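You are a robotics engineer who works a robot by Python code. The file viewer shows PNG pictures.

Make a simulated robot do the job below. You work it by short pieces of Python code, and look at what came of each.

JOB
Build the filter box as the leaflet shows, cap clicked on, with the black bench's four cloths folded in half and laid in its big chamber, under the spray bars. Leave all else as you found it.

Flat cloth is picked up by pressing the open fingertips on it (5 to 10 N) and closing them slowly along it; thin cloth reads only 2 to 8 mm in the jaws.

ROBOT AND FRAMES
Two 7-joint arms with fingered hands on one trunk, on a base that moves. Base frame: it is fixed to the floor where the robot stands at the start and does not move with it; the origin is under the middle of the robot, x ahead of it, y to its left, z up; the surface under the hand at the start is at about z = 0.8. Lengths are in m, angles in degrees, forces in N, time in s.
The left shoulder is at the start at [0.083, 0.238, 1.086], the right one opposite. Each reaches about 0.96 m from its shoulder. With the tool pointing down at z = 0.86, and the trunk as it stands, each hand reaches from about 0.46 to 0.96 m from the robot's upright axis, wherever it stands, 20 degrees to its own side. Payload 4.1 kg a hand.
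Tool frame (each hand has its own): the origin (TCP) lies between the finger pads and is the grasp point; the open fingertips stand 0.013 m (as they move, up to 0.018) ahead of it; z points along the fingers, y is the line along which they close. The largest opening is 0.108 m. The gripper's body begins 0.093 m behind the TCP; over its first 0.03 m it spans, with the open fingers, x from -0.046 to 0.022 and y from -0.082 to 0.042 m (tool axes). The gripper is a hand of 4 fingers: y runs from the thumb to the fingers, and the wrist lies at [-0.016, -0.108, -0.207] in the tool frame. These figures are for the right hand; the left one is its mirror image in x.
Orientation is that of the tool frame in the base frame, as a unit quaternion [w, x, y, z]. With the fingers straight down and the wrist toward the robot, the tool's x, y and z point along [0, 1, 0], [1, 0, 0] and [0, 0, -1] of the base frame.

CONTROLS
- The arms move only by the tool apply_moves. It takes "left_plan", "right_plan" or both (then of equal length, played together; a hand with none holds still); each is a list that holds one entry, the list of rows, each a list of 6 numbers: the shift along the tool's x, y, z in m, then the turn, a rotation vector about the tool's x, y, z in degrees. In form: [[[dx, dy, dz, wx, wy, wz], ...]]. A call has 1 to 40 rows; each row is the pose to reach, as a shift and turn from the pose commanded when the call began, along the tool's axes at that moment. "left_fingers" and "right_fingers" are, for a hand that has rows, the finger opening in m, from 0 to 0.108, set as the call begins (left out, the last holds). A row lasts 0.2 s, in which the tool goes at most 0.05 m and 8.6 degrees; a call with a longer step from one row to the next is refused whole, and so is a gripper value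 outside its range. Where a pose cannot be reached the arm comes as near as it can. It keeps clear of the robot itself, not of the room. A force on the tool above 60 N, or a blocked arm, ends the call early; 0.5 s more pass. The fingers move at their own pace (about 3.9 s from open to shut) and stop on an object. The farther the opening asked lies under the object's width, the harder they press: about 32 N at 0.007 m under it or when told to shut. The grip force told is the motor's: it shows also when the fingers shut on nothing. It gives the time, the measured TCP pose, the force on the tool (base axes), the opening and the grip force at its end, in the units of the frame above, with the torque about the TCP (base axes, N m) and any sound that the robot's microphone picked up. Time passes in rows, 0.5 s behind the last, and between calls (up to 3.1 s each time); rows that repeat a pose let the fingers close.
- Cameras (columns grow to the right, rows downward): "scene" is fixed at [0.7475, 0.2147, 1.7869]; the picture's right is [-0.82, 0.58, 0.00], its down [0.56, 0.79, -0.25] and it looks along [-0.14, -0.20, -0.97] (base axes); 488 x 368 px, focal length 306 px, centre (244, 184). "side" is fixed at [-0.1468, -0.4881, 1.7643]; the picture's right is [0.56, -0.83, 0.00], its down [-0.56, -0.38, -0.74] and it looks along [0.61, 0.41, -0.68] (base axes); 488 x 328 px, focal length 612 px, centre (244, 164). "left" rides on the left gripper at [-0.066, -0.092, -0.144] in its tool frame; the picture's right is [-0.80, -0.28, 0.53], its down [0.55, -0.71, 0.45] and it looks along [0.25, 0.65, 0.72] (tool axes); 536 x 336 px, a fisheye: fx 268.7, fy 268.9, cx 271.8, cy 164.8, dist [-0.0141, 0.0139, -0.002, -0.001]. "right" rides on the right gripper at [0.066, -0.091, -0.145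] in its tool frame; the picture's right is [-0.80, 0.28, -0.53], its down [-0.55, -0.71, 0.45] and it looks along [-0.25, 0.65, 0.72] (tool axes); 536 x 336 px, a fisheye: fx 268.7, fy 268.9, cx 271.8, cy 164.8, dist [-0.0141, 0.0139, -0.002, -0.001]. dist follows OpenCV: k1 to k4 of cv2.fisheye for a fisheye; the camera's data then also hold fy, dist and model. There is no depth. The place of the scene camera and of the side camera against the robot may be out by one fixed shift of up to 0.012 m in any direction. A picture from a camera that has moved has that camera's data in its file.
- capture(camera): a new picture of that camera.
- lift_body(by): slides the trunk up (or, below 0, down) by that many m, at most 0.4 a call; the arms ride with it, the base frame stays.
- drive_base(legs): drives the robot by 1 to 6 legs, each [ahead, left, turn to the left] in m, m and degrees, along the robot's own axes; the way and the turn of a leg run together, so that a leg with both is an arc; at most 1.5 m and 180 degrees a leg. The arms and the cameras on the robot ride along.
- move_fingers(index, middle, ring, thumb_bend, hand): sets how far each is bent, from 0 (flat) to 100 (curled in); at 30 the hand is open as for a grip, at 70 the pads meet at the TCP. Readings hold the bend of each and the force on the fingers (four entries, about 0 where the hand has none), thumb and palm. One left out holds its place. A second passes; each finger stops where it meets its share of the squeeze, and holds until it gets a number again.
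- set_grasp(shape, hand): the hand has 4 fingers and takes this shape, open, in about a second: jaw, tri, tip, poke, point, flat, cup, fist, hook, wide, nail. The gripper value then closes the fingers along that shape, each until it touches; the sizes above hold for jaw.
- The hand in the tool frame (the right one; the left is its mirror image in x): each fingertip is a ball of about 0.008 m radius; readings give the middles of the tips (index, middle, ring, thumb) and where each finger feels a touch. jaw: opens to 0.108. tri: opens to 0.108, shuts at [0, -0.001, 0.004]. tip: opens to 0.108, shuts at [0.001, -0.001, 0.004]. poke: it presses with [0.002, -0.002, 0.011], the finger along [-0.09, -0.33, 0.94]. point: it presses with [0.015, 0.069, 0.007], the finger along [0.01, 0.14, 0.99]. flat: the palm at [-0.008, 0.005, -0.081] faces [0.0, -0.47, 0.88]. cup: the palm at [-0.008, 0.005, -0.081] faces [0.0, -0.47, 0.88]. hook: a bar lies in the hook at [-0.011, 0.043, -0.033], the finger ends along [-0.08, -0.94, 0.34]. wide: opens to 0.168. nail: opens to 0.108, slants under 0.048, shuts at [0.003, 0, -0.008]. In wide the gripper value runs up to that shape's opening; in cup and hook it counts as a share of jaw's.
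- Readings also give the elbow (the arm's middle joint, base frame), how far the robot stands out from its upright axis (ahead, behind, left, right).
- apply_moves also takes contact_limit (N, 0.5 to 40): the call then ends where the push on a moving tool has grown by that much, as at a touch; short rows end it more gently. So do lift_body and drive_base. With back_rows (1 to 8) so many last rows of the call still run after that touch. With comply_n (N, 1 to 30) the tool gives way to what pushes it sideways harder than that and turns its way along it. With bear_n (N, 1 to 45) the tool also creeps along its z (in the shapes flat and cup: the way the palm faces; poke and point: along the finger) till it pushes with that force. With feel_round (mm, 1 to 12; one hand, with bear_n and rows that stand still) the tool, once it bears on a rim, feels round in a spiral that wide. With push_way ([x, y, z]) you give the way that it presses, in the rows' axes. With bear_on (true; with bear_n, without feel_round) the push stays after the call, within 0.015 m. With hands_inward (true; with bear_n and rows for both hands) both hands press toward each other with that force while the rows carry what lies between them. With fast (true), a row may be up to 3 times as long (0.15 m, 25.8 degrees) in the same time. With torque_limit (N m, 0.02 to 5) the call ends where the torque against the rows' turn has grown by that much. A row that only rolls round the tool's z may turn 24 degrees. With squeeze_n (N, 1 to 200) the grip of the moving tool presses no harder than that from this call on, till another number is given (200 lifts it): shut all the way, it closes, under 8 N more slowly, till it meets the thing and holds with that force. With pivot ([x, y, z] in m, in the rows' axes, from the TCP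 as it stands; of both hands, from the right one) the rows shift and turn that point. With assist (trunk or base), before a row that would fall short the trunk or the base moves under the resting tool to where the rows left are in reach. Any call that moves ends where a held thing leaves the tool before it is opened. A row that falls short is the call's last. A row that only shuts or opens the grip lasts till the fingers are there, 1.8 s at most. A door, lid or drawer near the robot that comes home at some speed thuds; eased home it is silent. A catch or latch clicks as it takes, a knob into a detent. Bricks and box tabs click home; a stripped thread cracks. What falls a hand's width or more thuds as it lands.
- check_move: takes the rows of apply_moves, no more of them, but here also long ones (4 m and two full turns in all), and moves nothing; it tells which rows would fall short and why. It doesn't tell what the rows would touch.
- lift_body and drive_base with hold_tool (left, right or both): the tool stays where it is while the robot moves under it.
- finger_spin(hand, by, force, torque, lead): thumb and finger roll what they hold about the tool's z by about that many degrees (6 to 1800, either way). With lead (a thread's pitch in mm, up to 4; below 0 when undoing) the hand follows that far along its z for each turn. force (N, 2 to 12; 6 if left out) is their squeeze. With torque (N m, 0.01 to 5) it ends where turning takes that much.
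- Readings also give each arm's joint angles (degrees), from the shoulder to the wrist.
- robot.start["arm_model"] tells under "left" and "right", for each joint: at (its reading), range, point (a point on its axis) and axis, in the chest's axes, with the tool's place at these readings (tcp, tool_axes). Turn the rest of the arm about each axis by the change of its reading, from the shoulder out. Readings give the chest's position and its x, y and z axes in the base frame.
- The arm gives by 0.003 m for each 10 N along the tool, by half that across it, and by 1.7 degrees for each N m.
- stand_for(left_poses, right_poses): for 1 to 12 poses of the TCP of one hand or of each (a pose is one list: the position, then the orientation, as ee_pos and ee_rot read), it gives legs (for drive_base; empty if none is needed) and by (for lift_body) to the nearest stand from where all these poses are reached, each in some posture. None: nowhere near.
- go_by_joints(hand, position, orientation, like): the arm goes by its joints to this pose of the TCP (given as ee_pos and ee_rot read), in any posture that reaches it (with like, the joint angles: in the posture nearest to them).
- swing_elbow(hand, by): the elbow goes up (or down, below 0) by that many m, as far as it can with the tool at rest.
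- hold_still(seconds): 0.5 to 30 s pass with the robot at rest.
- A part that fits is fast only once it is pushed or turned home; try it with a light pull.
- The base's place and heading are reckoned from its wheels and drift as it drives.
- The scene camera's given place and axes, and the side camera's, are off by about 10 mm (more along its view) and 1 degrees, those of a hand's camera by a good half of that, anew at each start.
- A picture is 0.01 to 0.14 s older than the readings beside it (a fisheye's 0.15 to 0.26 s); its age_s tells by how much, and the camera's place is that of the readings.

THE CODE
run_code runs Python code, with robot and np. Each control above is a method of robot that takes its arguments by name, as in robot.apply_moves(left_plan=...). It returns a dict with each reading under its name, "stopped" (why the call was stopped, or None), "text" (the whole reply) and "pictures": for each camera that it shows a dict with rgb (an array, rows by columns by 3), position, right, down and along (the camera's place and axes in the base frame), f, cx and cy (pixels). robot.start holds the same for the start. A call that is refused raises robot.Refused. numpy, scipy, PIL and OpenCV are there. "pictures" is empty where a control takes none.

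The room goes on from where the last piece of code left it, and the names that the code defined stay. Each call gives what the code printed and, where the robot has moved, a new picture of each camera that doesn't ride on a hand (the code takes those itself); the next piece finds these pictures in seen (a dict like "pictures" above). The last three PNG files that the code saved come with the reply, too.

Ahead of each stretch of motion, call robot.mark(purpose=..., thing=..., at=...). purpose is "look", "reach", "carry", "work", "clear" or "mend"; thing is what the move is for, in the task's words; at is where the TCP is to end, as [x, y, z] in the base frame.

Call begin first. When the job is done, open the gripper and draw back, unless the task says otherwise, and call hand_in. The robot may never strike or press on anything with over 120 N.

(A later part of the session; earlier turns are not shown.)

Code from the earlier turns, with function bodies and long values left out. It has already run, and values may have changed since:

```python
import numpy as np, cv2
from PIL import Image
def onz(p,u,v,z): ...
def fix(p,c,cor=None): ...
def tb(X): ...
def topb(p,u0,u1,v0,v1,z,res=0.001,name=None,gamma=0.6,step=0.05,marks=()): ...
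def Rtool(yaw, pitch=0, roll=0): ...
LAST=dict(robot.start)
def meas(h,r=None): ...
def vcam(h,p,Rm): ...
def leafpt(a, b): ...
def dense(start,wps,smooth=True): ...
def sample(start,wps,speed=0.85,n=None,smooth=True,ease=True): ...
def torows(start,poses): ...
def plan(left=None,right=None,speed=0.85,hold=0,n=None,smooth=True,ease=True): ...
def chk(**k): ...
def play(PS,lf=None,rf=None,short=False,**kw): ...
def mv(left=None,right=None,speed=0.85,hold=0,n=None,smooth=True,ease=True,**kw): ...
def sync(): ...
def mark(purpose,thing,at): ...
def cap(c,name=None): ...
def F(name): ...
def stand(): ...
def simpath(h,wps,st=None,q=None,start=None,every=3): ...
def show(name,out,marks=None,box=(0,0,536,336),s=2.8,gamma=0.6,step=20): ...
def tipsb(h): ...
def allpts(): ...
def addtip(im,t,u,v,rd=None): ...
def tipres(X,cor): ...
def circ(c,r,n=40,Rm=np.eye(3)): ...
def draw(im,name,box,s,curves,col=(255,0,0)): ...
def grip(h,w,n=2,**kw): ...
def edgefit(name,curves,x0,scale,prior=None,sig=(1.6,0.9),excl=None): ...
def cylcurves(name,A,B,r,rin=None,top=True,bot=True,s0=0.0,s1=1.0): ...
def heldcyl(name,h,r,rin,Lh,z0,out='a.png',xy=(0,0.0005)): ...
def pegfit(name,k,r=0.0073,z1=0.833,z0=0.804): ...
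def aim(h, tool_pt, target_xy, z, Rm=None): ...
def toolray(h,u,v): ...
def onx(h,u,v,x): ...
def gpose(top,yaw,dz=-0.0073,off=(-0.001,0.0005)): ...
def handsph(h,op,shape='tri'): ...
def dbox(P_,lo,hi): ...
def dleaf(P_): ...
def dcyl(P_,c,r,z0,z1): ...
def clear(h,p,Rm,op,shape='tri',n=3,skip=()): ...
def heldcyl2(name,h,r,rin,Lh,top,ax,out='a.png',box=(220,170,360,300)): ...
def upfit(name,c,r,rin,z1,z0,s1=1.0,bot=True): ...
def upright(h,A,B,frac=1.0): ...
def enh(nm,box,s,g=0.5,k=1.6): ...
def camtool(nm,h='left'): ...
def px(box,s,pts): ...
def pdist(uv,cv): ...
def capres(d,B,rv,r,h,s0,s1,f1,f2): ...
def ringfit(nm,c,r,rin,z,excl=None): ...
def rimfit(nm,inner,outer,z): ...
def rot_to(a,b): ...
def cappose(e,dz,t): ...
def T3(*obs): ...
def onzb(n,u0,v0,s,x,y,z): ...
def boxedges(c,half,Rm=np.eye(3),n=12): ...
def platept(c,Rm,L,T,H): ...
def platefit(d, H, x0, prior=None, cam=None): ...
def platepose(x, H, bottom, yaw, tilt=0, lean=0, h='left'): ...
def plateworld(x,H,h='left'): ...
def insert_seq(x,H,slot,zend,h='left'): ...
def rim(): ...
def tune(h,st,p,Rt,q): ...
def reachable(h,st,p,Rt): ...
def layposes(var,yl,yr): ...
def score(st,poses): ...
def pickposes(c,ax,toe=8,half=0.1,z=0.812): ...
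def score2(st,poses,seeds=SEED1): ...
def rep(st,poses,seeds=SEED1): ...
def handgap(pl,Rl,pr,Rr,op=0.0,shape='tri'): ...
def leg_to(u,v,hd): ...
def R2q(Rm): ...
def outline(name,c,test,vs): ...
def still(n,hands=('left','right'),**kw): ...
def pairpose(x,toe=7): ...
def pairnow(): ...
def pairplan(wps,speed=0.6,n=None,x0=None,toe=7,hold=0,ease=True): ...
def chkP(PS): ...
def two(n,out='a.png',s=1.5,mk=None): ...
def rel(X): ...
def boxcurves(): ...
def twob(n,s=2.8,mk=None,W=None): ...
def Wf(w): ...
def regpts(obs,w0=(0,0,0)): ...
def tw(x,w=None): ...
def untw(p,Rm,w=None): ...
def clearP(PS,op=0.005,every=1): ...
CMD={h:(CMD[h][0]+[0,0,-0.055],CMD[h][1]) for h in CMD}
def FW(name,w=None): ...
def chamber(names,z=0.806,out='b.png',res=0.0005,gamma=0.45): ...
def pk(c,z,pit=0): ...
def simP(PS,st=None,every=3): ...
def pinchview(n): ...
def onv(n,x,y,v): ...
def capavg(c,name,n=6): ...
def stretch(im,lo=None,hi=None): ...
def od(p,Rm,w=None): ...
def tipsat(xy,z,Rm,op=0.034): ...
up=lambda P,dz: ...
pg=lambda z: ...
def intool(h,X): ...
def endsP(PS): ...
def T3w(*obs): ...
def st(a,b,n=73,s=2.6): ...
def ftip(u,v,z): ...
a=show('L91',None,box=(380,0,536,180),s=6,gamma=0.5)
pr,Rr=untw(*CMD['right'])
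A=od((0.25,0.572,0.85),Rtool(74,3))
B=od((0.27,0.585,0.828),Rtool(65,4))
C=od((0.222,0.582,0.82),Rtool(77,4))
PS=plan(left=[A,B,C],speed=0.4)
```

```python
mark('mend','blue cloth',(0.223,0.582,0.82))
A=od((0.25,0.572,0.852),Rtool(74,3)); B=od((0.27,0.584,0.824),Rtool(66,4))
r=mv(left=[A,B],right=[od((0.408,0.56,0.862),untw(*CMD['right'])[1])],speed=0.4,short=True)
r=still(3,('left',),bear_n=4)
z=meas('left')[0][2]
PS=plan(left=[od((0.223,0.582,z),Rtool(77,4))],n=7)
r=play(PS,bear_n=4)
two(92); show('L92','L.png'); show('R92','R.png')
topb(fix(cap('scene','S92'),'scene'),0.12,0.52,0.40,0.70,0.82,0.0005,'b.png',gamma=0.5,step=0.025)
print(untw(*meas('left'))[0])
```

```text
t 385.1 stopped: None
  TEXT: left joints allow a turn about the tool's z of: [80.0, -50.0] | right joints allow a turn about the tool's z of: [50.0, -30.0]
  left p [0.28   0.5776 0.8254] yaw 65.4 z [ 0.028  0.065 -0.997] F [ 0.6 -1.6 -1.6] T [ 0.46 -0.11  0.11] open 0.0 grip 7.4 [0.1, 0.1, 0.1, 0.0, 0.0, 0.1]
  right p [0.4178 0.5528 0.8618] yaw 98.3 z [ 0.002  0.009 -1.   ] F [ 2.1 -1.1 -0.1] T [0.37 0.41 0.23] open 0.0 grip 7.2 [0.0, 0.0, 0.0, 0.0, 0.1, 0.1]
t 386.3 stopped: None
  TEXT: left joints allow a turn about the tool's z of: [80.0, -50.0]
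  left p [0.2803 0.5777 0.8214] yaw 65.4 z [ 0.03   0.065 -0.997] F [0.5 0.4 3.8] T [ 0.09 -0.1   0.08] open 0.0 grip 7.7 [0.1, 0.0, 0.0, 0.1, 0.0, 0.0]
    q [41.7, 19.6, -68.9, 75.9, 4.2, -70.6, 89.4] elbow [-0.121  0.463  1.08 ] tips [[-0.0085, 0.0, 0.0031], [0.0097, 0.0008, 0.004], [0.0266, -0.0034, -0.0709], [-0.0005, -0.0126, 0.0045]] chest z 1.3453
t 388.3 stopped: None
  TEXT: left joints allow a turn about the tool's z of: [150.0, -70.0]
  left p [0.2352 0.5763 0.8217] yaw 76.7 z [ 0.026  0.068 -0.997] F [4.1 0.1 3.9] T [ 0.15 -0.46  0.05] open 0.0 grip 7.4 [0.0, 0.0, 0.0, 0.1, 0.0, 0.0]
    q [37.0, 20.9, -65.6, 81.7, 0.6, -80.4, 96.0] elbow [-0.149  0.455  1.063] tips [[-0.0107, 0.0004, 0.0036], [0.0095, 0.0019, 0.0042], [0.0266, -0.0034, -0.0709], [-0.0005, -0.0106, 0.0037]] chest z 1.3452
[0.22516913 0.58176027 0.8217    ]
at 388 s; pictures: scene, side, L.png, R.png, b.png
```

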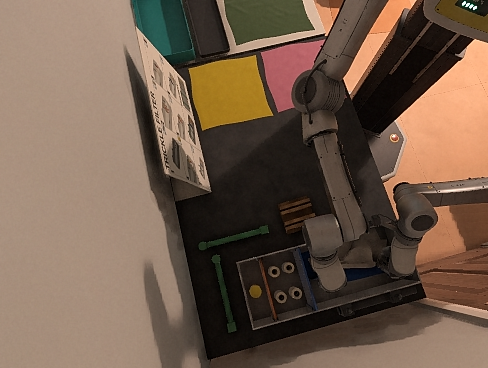

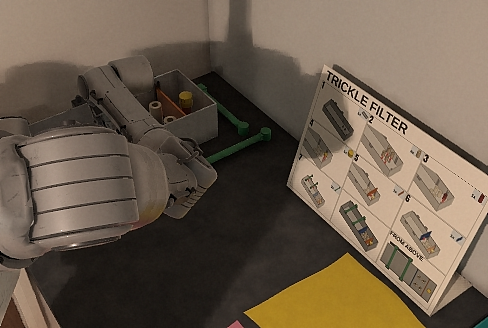

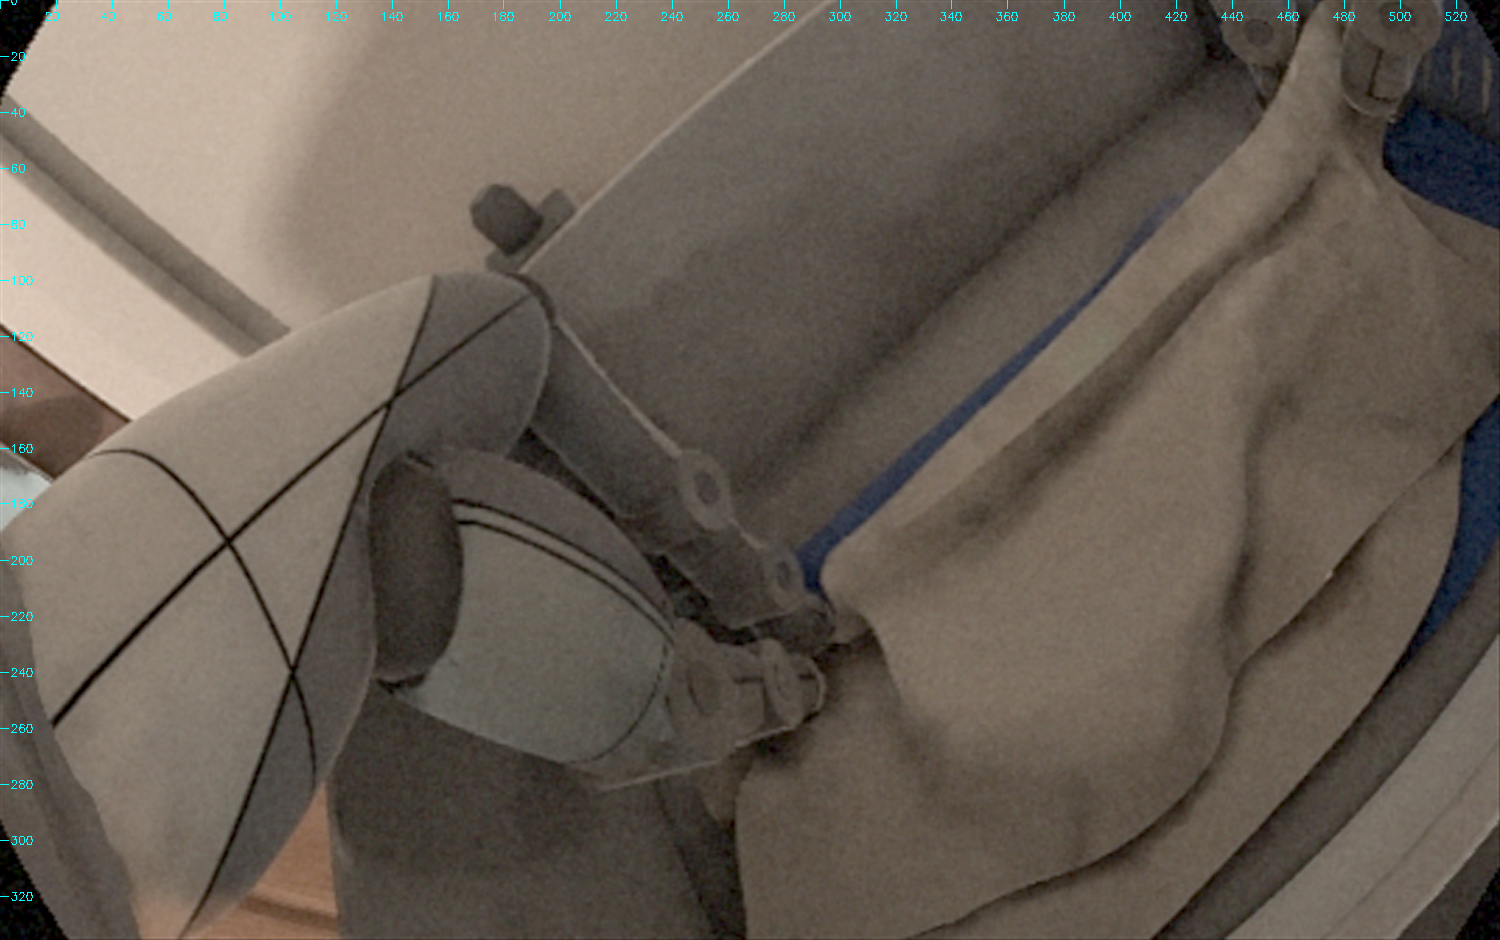

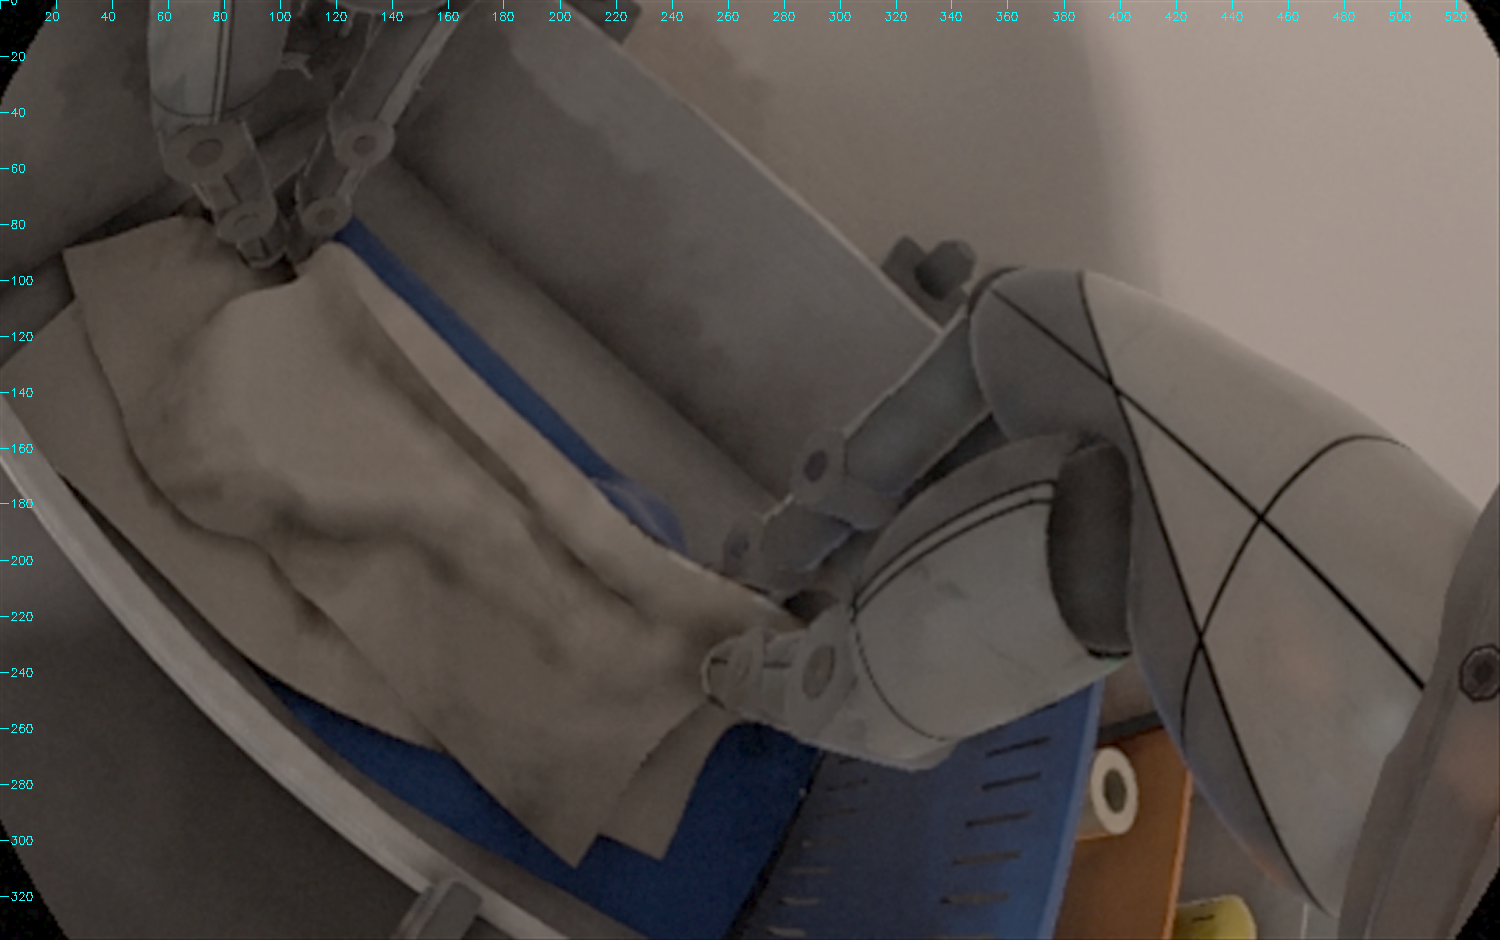

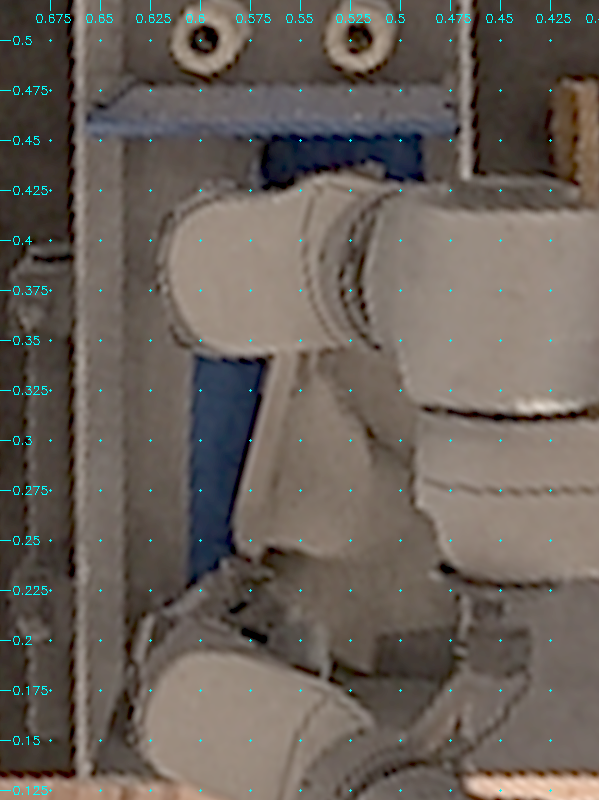

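```python
mark('mend','gray cloth',(0.32,0.53,0.905))
P1=pairpose(tw((0.317,0.562,0.865,90,1,0.0945))); P2=pairpose(tw((0.32,0.53,0.905,90,0,0.0965)))
p,Rm=CMD['left']
r=mv(left=[(p+[0,-0.002,0.015],Rm),P1['left'],P2['left']],right=[P1['right'],P2['right']],speed=0.35)
two(93); show('L93','L.png'); show('R93','R.png')
topb(fix(cap('scene','S93'),'scene'),0.12,0.52,0.40,0.70,0.82,0.0005,'b.png',gamma=0.5,step=0.025)
```

```text
t 390.4 stopped: None
  TEXT: left joints allow a turn about the tool's z of: [260.0, -30.0] | right joints allow a turn about the tool's z of: [30.0, -50.0]
  left p [0.2317 0.5248 0.9017] yaw 82.5 z [-0.01   0.013 -1.   ] F [ 1.8  0.7 -1.4] T [0.04 0.03 0.16] open 0.0 grip 7.8 [0.1, 0.1, 0.0, 0.0, 0.1, 0.0]
    q [37.8, 18.6, -60.6, 95.7, 4.1, -101.4, 95.5] elbow [-0.133  0.45   1.065] tips [[-0.0089, 0.0, 0.0037], [0.0087, 0.0008, 0.0039], [0.0266, -0.0034, -0.0709], [0.0009, -0.0121, 0.0035]] chest z 1.3455
  right p [0.426  0.5219 0.9048] yaw 96.7 z [ 0.002  0.009 -1.   ] F [-1.1  1.1 -1.3] T [ 0.06 -0.03 -0.02] open 0.0 grip 7.8 [0.0, 0.1, 0.0, 0.0, 0.0, 0.0]
    q [41.0, 19.7, -35.3, 77.2, 43.3, -61.5, -6.7] elbow [0.37  0.079 1.09 ] tips [[0.0113, 0.002, 0.0039], [-0.0091, 0.0021, 0.0046], [-0.027, -0.0043, -0.0713], [-0.0003, -0.0136, 0.0037]] chest z 1.3455
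at 391 s; pictures: scene, side, L.png, R.png, b.png
```

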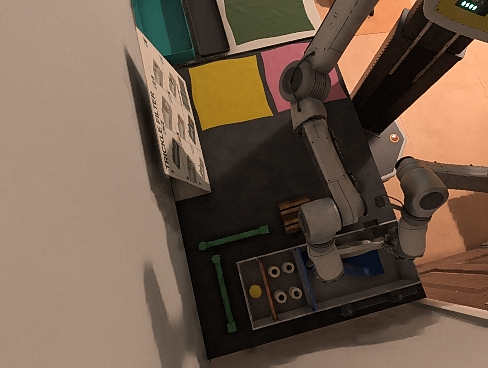

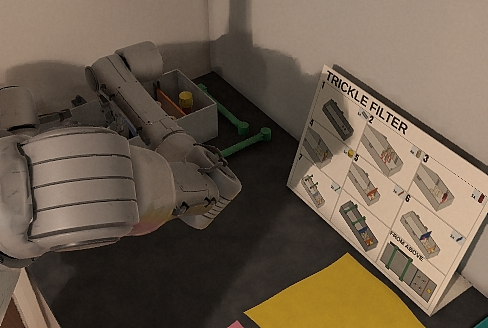

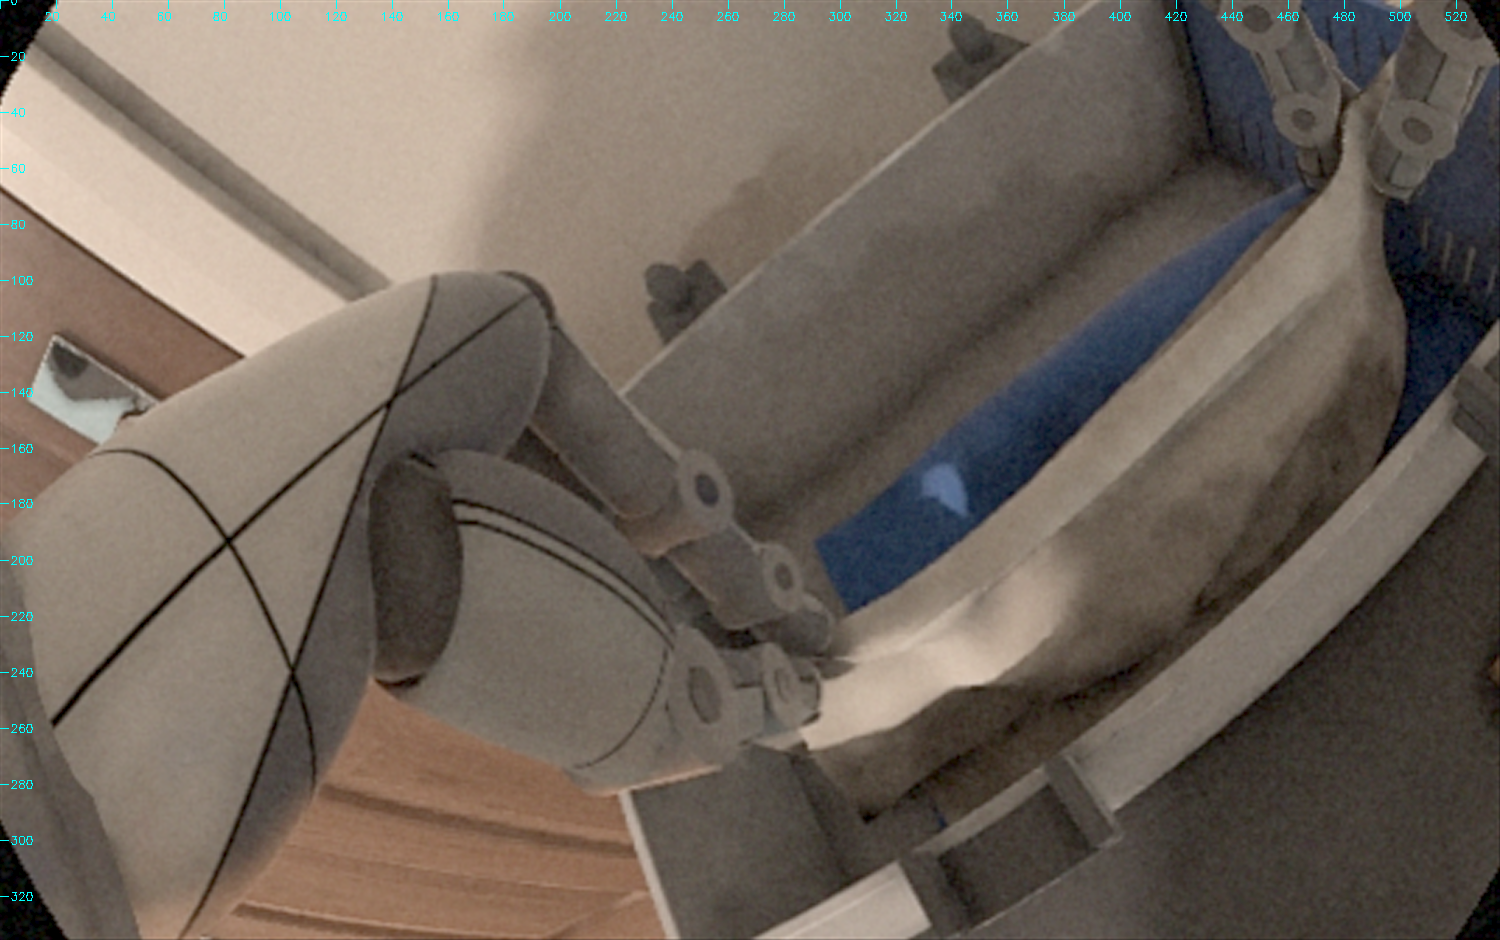

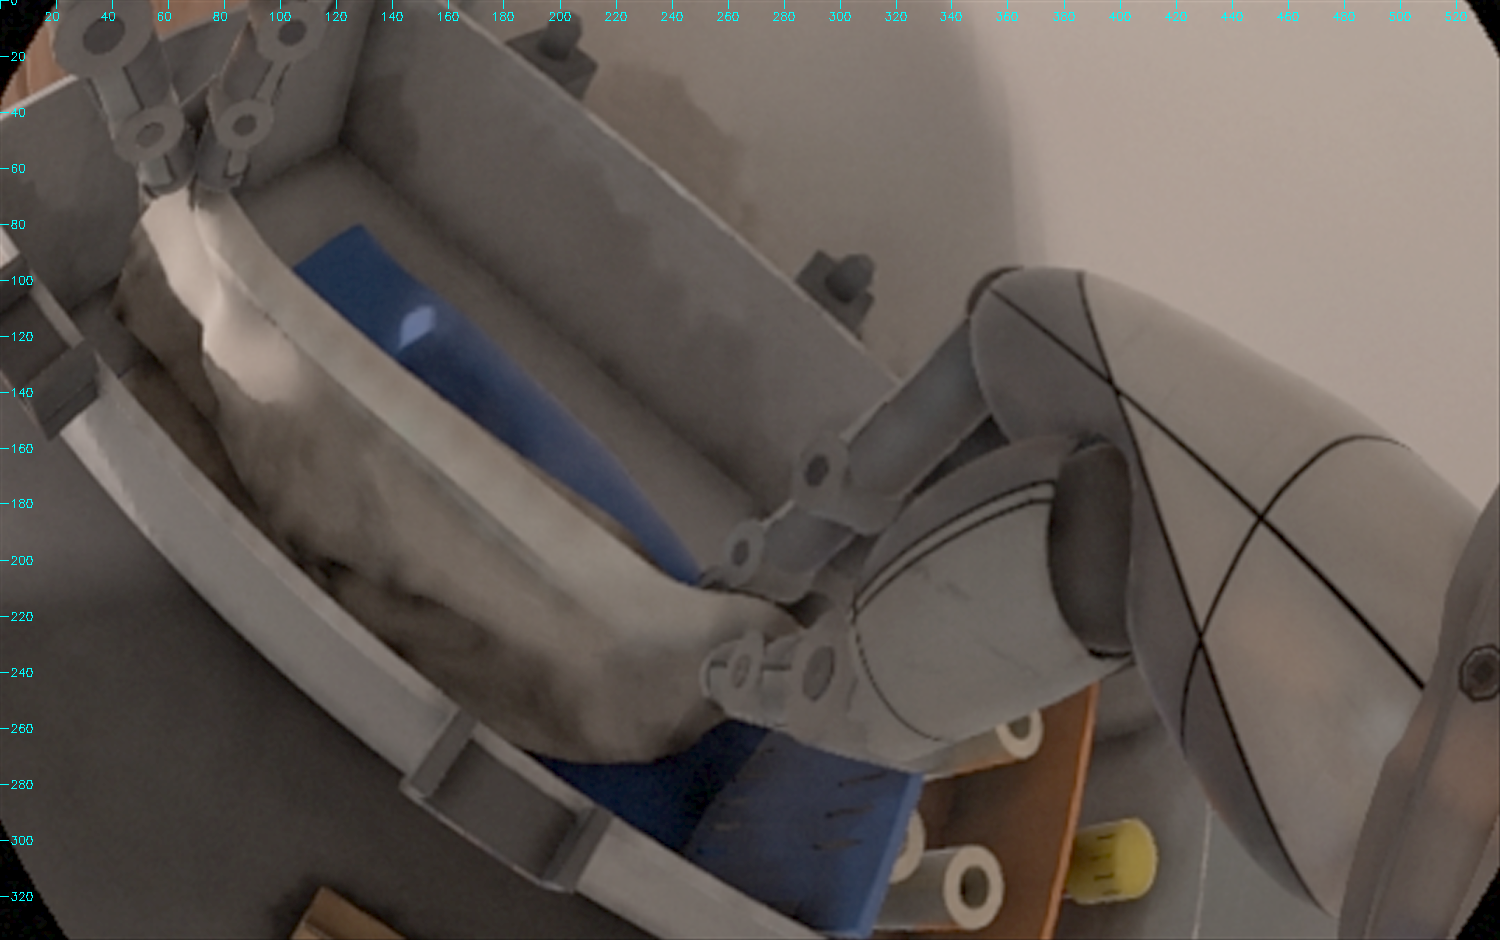

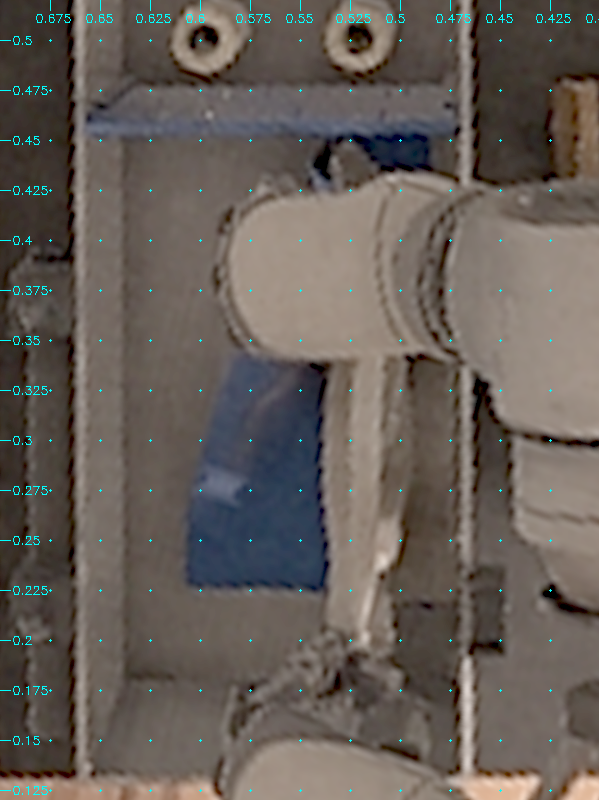

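```python
print('C',T3w(('L93',0,0,2.8,862,818),('R93',0,0,2.8,113,315)))
print('bluecorner',T3w(('L93',0,0,2.8,815,543),('R93',0,0,2.8,360,226)))
capavg('left','L94',4); capavg('right','R94',4)
a=show('L94',None,box=(260,200,460,336),s=7,gamma=0.45); Image.fromarray(stretch(a)).save('L.png')
a=show('R94',None,box=(10,60,210,290),s=5,gamma=0.45); Image.fromarray(stretch(a)).save('R.png')
chamber(['L94','R94'],z=0.808,gamma=0.35)
```

```text
C (array([0.1873, 0.5099, 0.8047]), 0.8)
bluecorner (array([0.2227, 0.6125, 0.8089]), 0.1)
at 391 s; pictures: L.png, R.png, b.png
```

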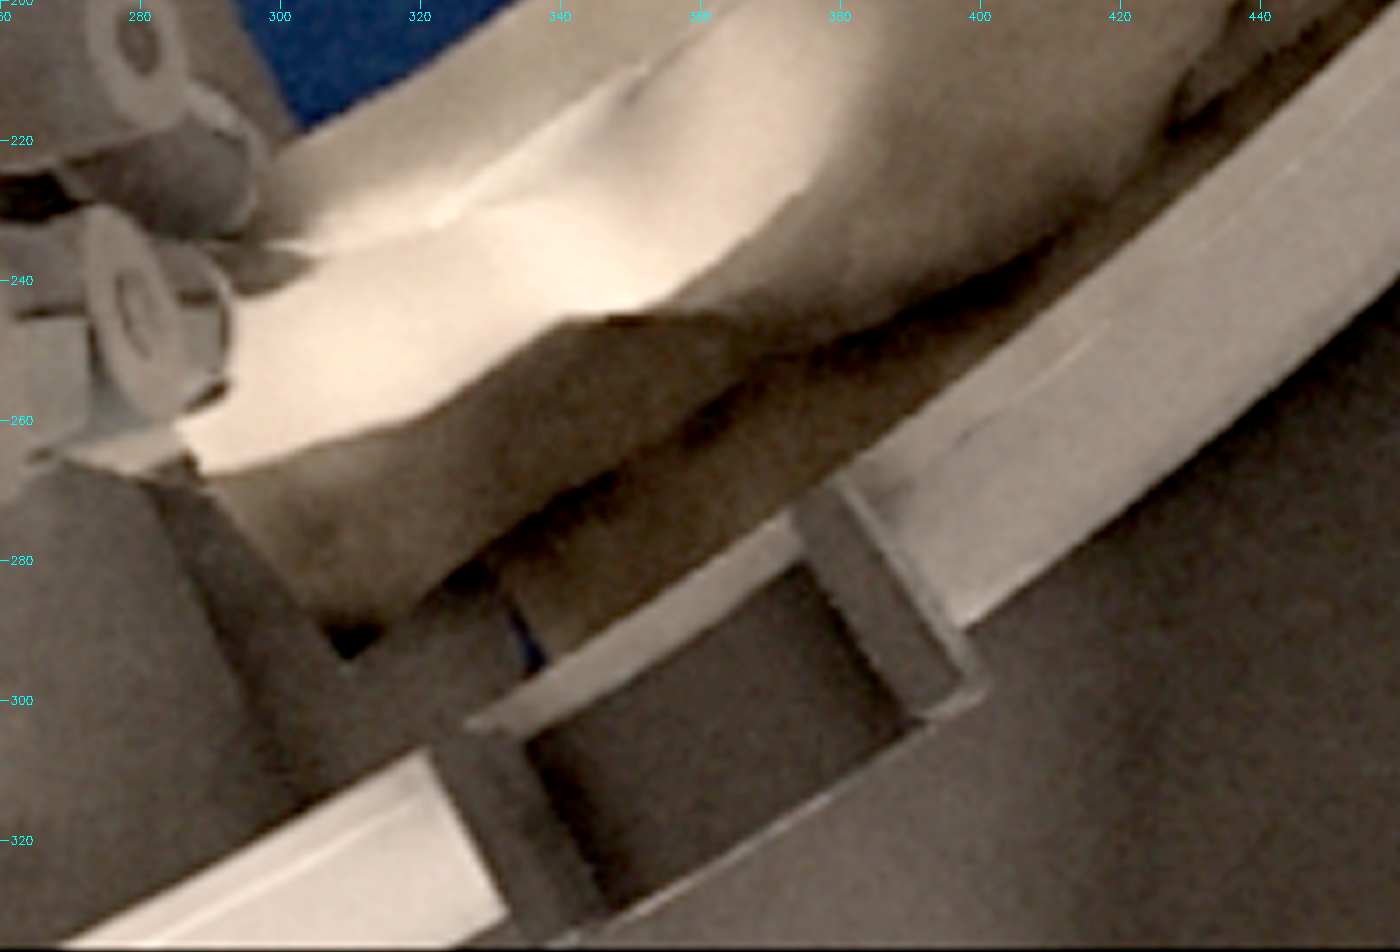

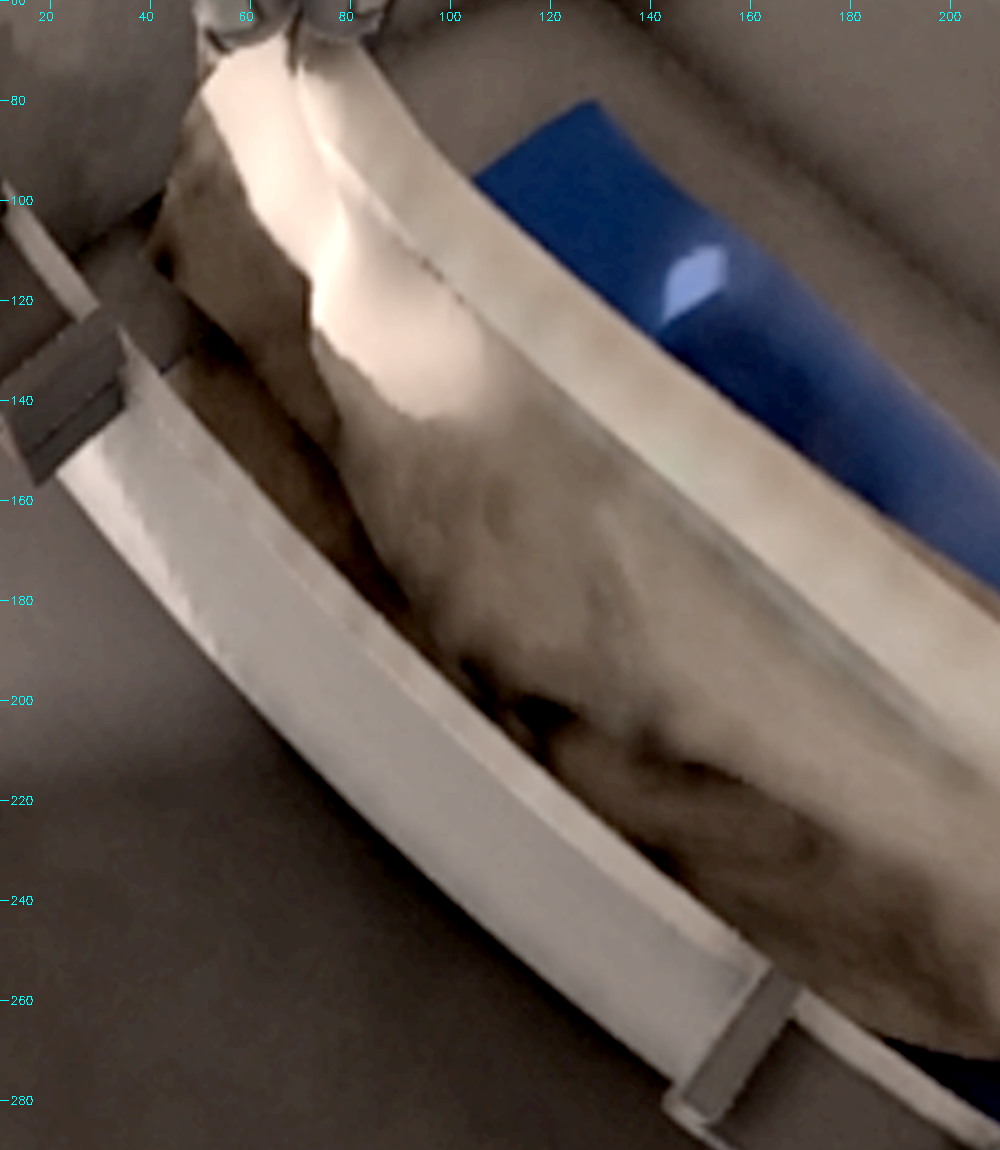

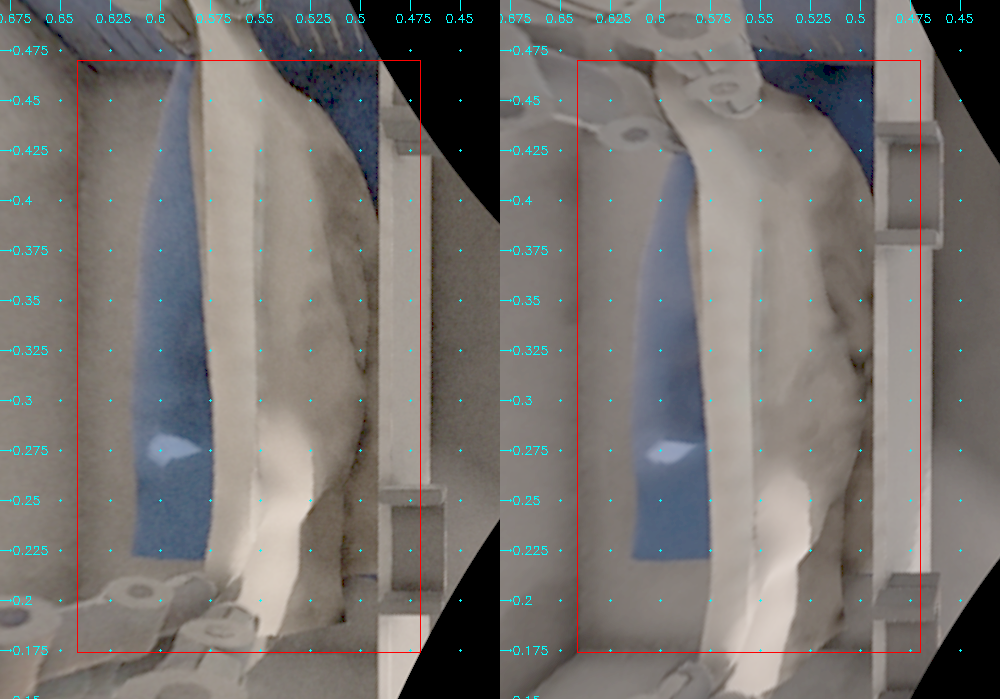

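```python
mark('mend','gray cloth',(0.323,0.578,0.832))
RL=Rtool(83,0.5); RR=Rtool(97,0.5)
r=mv(left=[od((0.227,0.517,0.925),RL),od((0.232,0.499,0.929),RL)],right=[od((0.418,0.525,0.903),RR)],speed=0.3,hold=1,short=True)
Lw=[od(p,RL) for p in [(0.232,0.503,0.912),(0.229,0.528,0.895),(0.227,0.552,0.877),(0.226,0.568,0.855)]]
Rw=[od(p,RR) for p in [(0.419,0.527,0.90),(0.419,0.536,0.89),(0.419,0.553,0.875),(0.419,0.569,0.855)]]
PS=plan(left=Lw,right=Rw,n=10); clearP(PS,0.0)
r=play(PS,short=True)
two(95); show('L95','L.png'); show('R95','R.png'); chamber(['L95','R95'],z=0.808,gamma=0.4)
```

```text
t 391.9 stopped: None
  TEXT: left joints allow a turn about the tool's z of: [240.0, -20.0] | right joints allow a turn about the tool's z of: [20.0, -50.0]
  left p [0.2401 0.4942 0.9255] yaw 82.5 z [-0.01   0.013 -1.   ] F [ 0.2  1.4 -1.3] T [-0.01 -0.12 -0.01] open 0.0 grip 6.8 [0.0, 0.0, 0.0, 0.0, 0.1, 0.0]
  right p [0.427  0.5176 0.9029] yaw 96.7 z [ 0.002  0.009 -1.   ] F [ 0.2 -0.7  0.6] T [0.18 0.01 0.1 ] open 0.0 grip 7.6 [0.0, 0.0, 0.0, 0.1, 0.0, 0.0]
0 [0.232 0.5   0.922] [(0.0121, 'cradles', 'thumb'), (0.026, 'cradles', 'thumb')]
1 [0.232 0.504 0.911] [(0.0073, 'cradles', 'thumb'), (0.0251, 'blueIn', 'ring')]
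2 [0.231 0.513 0.903] [(0.0115, 'cradles', 'thumb'), (0.0214, 'blueIn', 'ring')]
3 [0.229 0.524 0.898] [(0.0192, 'cradles', 'thumb'), (0.0184, 'blueIn', 'ring')]
4 [0.228 0.534 0.891] [(0.0259, 'cradles', 'thumb'), (0.016, 'blueIn', 'ring')]
5 [0.228 0.544 0.884] [(0.0266, 'boxN', 'ring'), (0.0143, 'blueIn', 'ring')]
6 [0.227 0.553 0.876] [(0.0209, 'boxN', 'ring'), (0.0136, 'blueIn', 'ring')]
7 [0.226 0.561 0.866] [(0.0163, 'boxN', 'ring'), (0.0136, 'blueIn', 'ring')]
8 [0.226 0.566 0.859] [(0.0147, 'boxN', 'ring'), (0.0136, 'blueIn', 'ring')]
9 [0.226 0.568 0.855] [(0.0146, 'boxN', 'ring'), (0.0136, 'blueIn', 'ring')]
t 394.5 stopped: None
  TEXT: left joints allow a turn about the tool's z of: [90.0, -60.0] | right joints allow a turn about the tool's z of: [30.0, -20.0]
  left p [0.2336 0.5635 0.8519] yaw 82.5 z [-0.005  0.009 -1.   ] F [ 0.4 -0.8 -1.3] T [ 0.31 -0.12  0.08] open 0.0 grip 7.7 [0.0, 0.0, 0.0, 0.0, 0.0, 0.1]
  right p [0.4284 0.5621 0.8549] yaw 96.7 z [ 0.002  0.009 -1.   ] F [-0.8 -1.8  0.5] T [ 0.44 -0.08  0.09] open 0.0 grip 7.1 [0.0, 0.0, 0.0, 0.0, 0.1, 0.1]
at 395 s; pictures: scene, side, L.png, R.png, b.png
```

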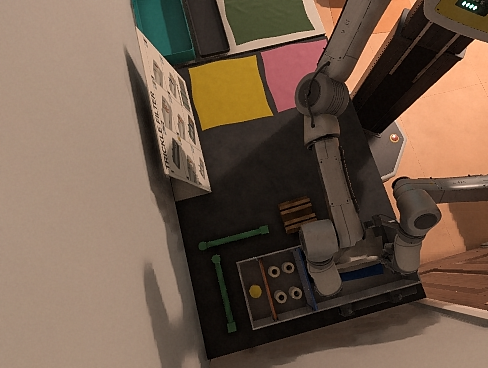

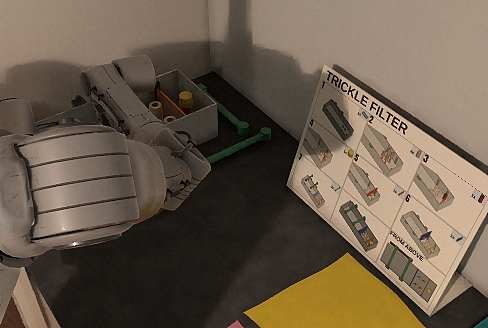

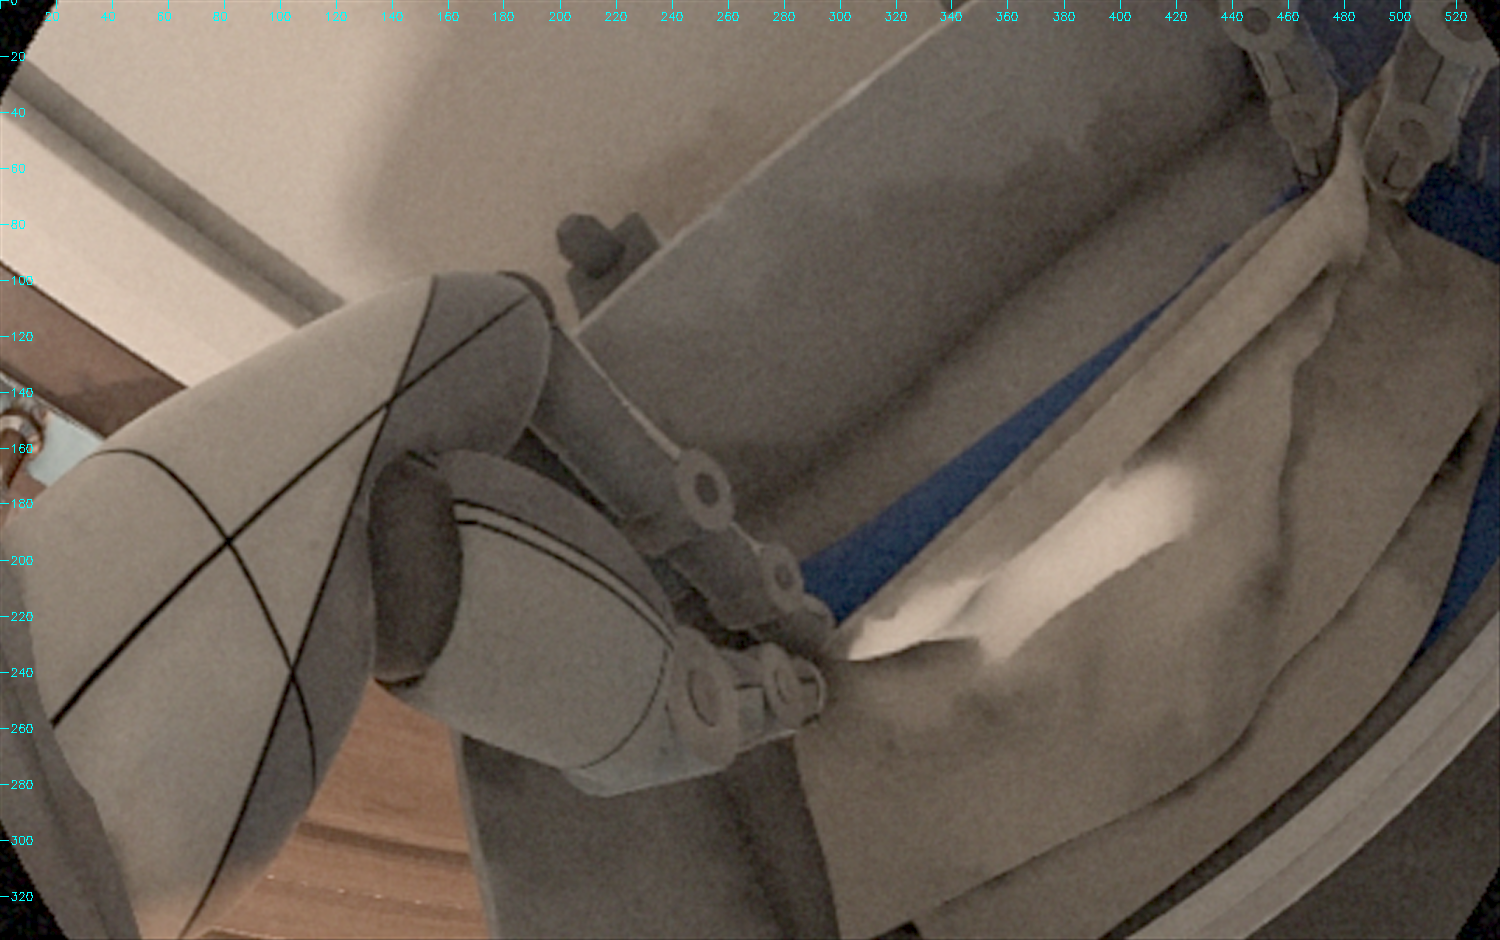

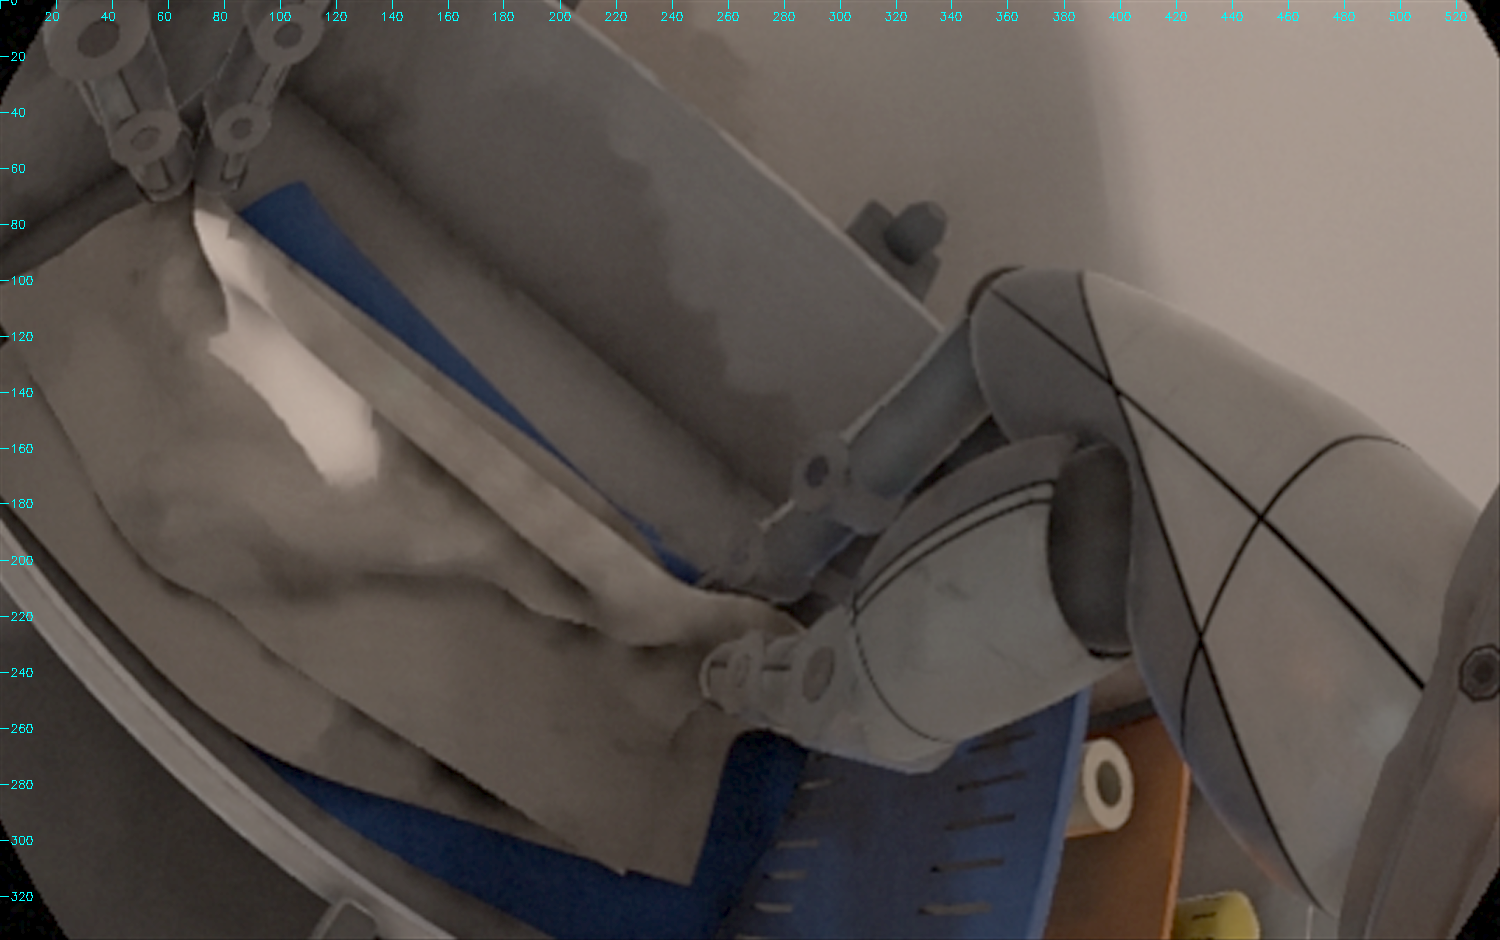

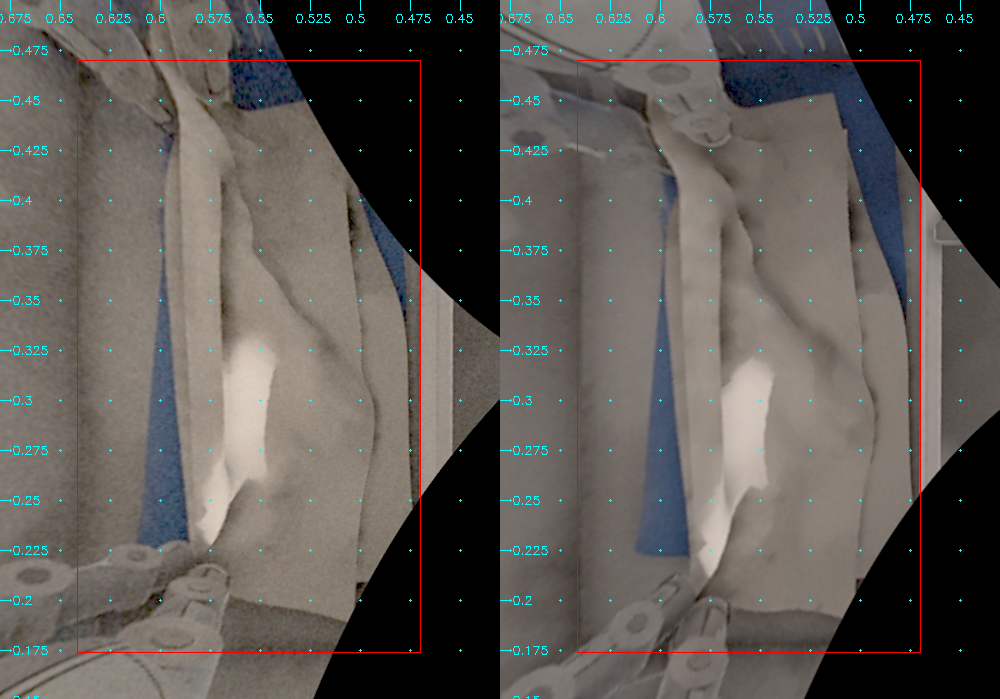

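```python
print(LAST['time_s'], untw(*CMD['left'])[0], untw(*CMD['right'])[0])
mark('mend','gray cloth',(0.323,0.582,0.834))
RL=Rtool(83,1.5); RR=Rtool(97,1.5)
r=mv(left=[od((0.227,0.582,0.838),RL)],right=[od((0.419,0.582,0.835),RR)],n=4,short=True)
mark('clear','gray cloth',(0.323,0.555,0.96))
PS=plan(left=[od((0.227,0.578,0.87),RL),od((0.227,0.555,0.96),RL)],right=[od((0.419,0.578,0.87),RR),od((0.419,0.555,0.96),RR)],speed=0.45)
for h in PS: PS[h]=[CMD[h]]*3+PS[h]
r=play(PS,lf=0.024,rf=0.024,short=True)
two(96); show('L96','L.png'); show('R96','R.png'); chamber(['L96','R96'],z=0.812,gamma=0.45)
```

```text
394.5 [0.226 0.568 0.855] [0.419 0.569 0.855]
t 395.8 stopped: None
  TEXT: left joints allow a turn about the tool's z of: [90.0, -60.0] | right joints allow a turn about the tool's z of: [30.0, -10.0]
  left p [0.235  0.5774 0.835 ] yaw 82.5 z [-0.003  0.026 -1.   ] F [ 1.6  0.8 -0.5] T [-0.03 -0.03  0.12] open 0.0 grip 6.9 [0.0, 0.0, 0.1, 0.1, 0.1, 0.1]
  right p [0.4287 0.5743 0.835 ] yaw 96.5 z [-0.001  0.02  -1.   ] F [-0.3 -0.6  0.6] T [ 0.25 -0.02  0.02] open 0.0 grip 7.9 [0.0, 0.0, 0.1, 0.0, 0.0, 0.0]
t 399.1 stopped: None
  TEXT: left joints allow a turn about the tool's z of: [260.0, -20.0] | right joints allow a turn about the tool's z of: [30.0, -50.0]
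  left p [0.2355 0.5499 0.9565] yaw 82.5 z [-0.001  0.026 -1.   ] F [ 0.4  0.5 -1.1] T [ 0.1  -0.08  0.03] open 0.0266 grip 0.0 [0.0, 0.0, 0.1, 0.1, 0.1, 0.0]
  right p [0.4284 0.5475 0.9602] yaw 96.5 z [-0.001  0.022 -1.   ] F [ 0.1  0.6 -1.9] T [0.17 0.15 0.16] open 0.0224 grip 0.0 [0.0, 0.0, 0.1, 0.0, 0.0, 0.0]
at 399 s; pictures: scene, side, L.png, R.png, b.png
```

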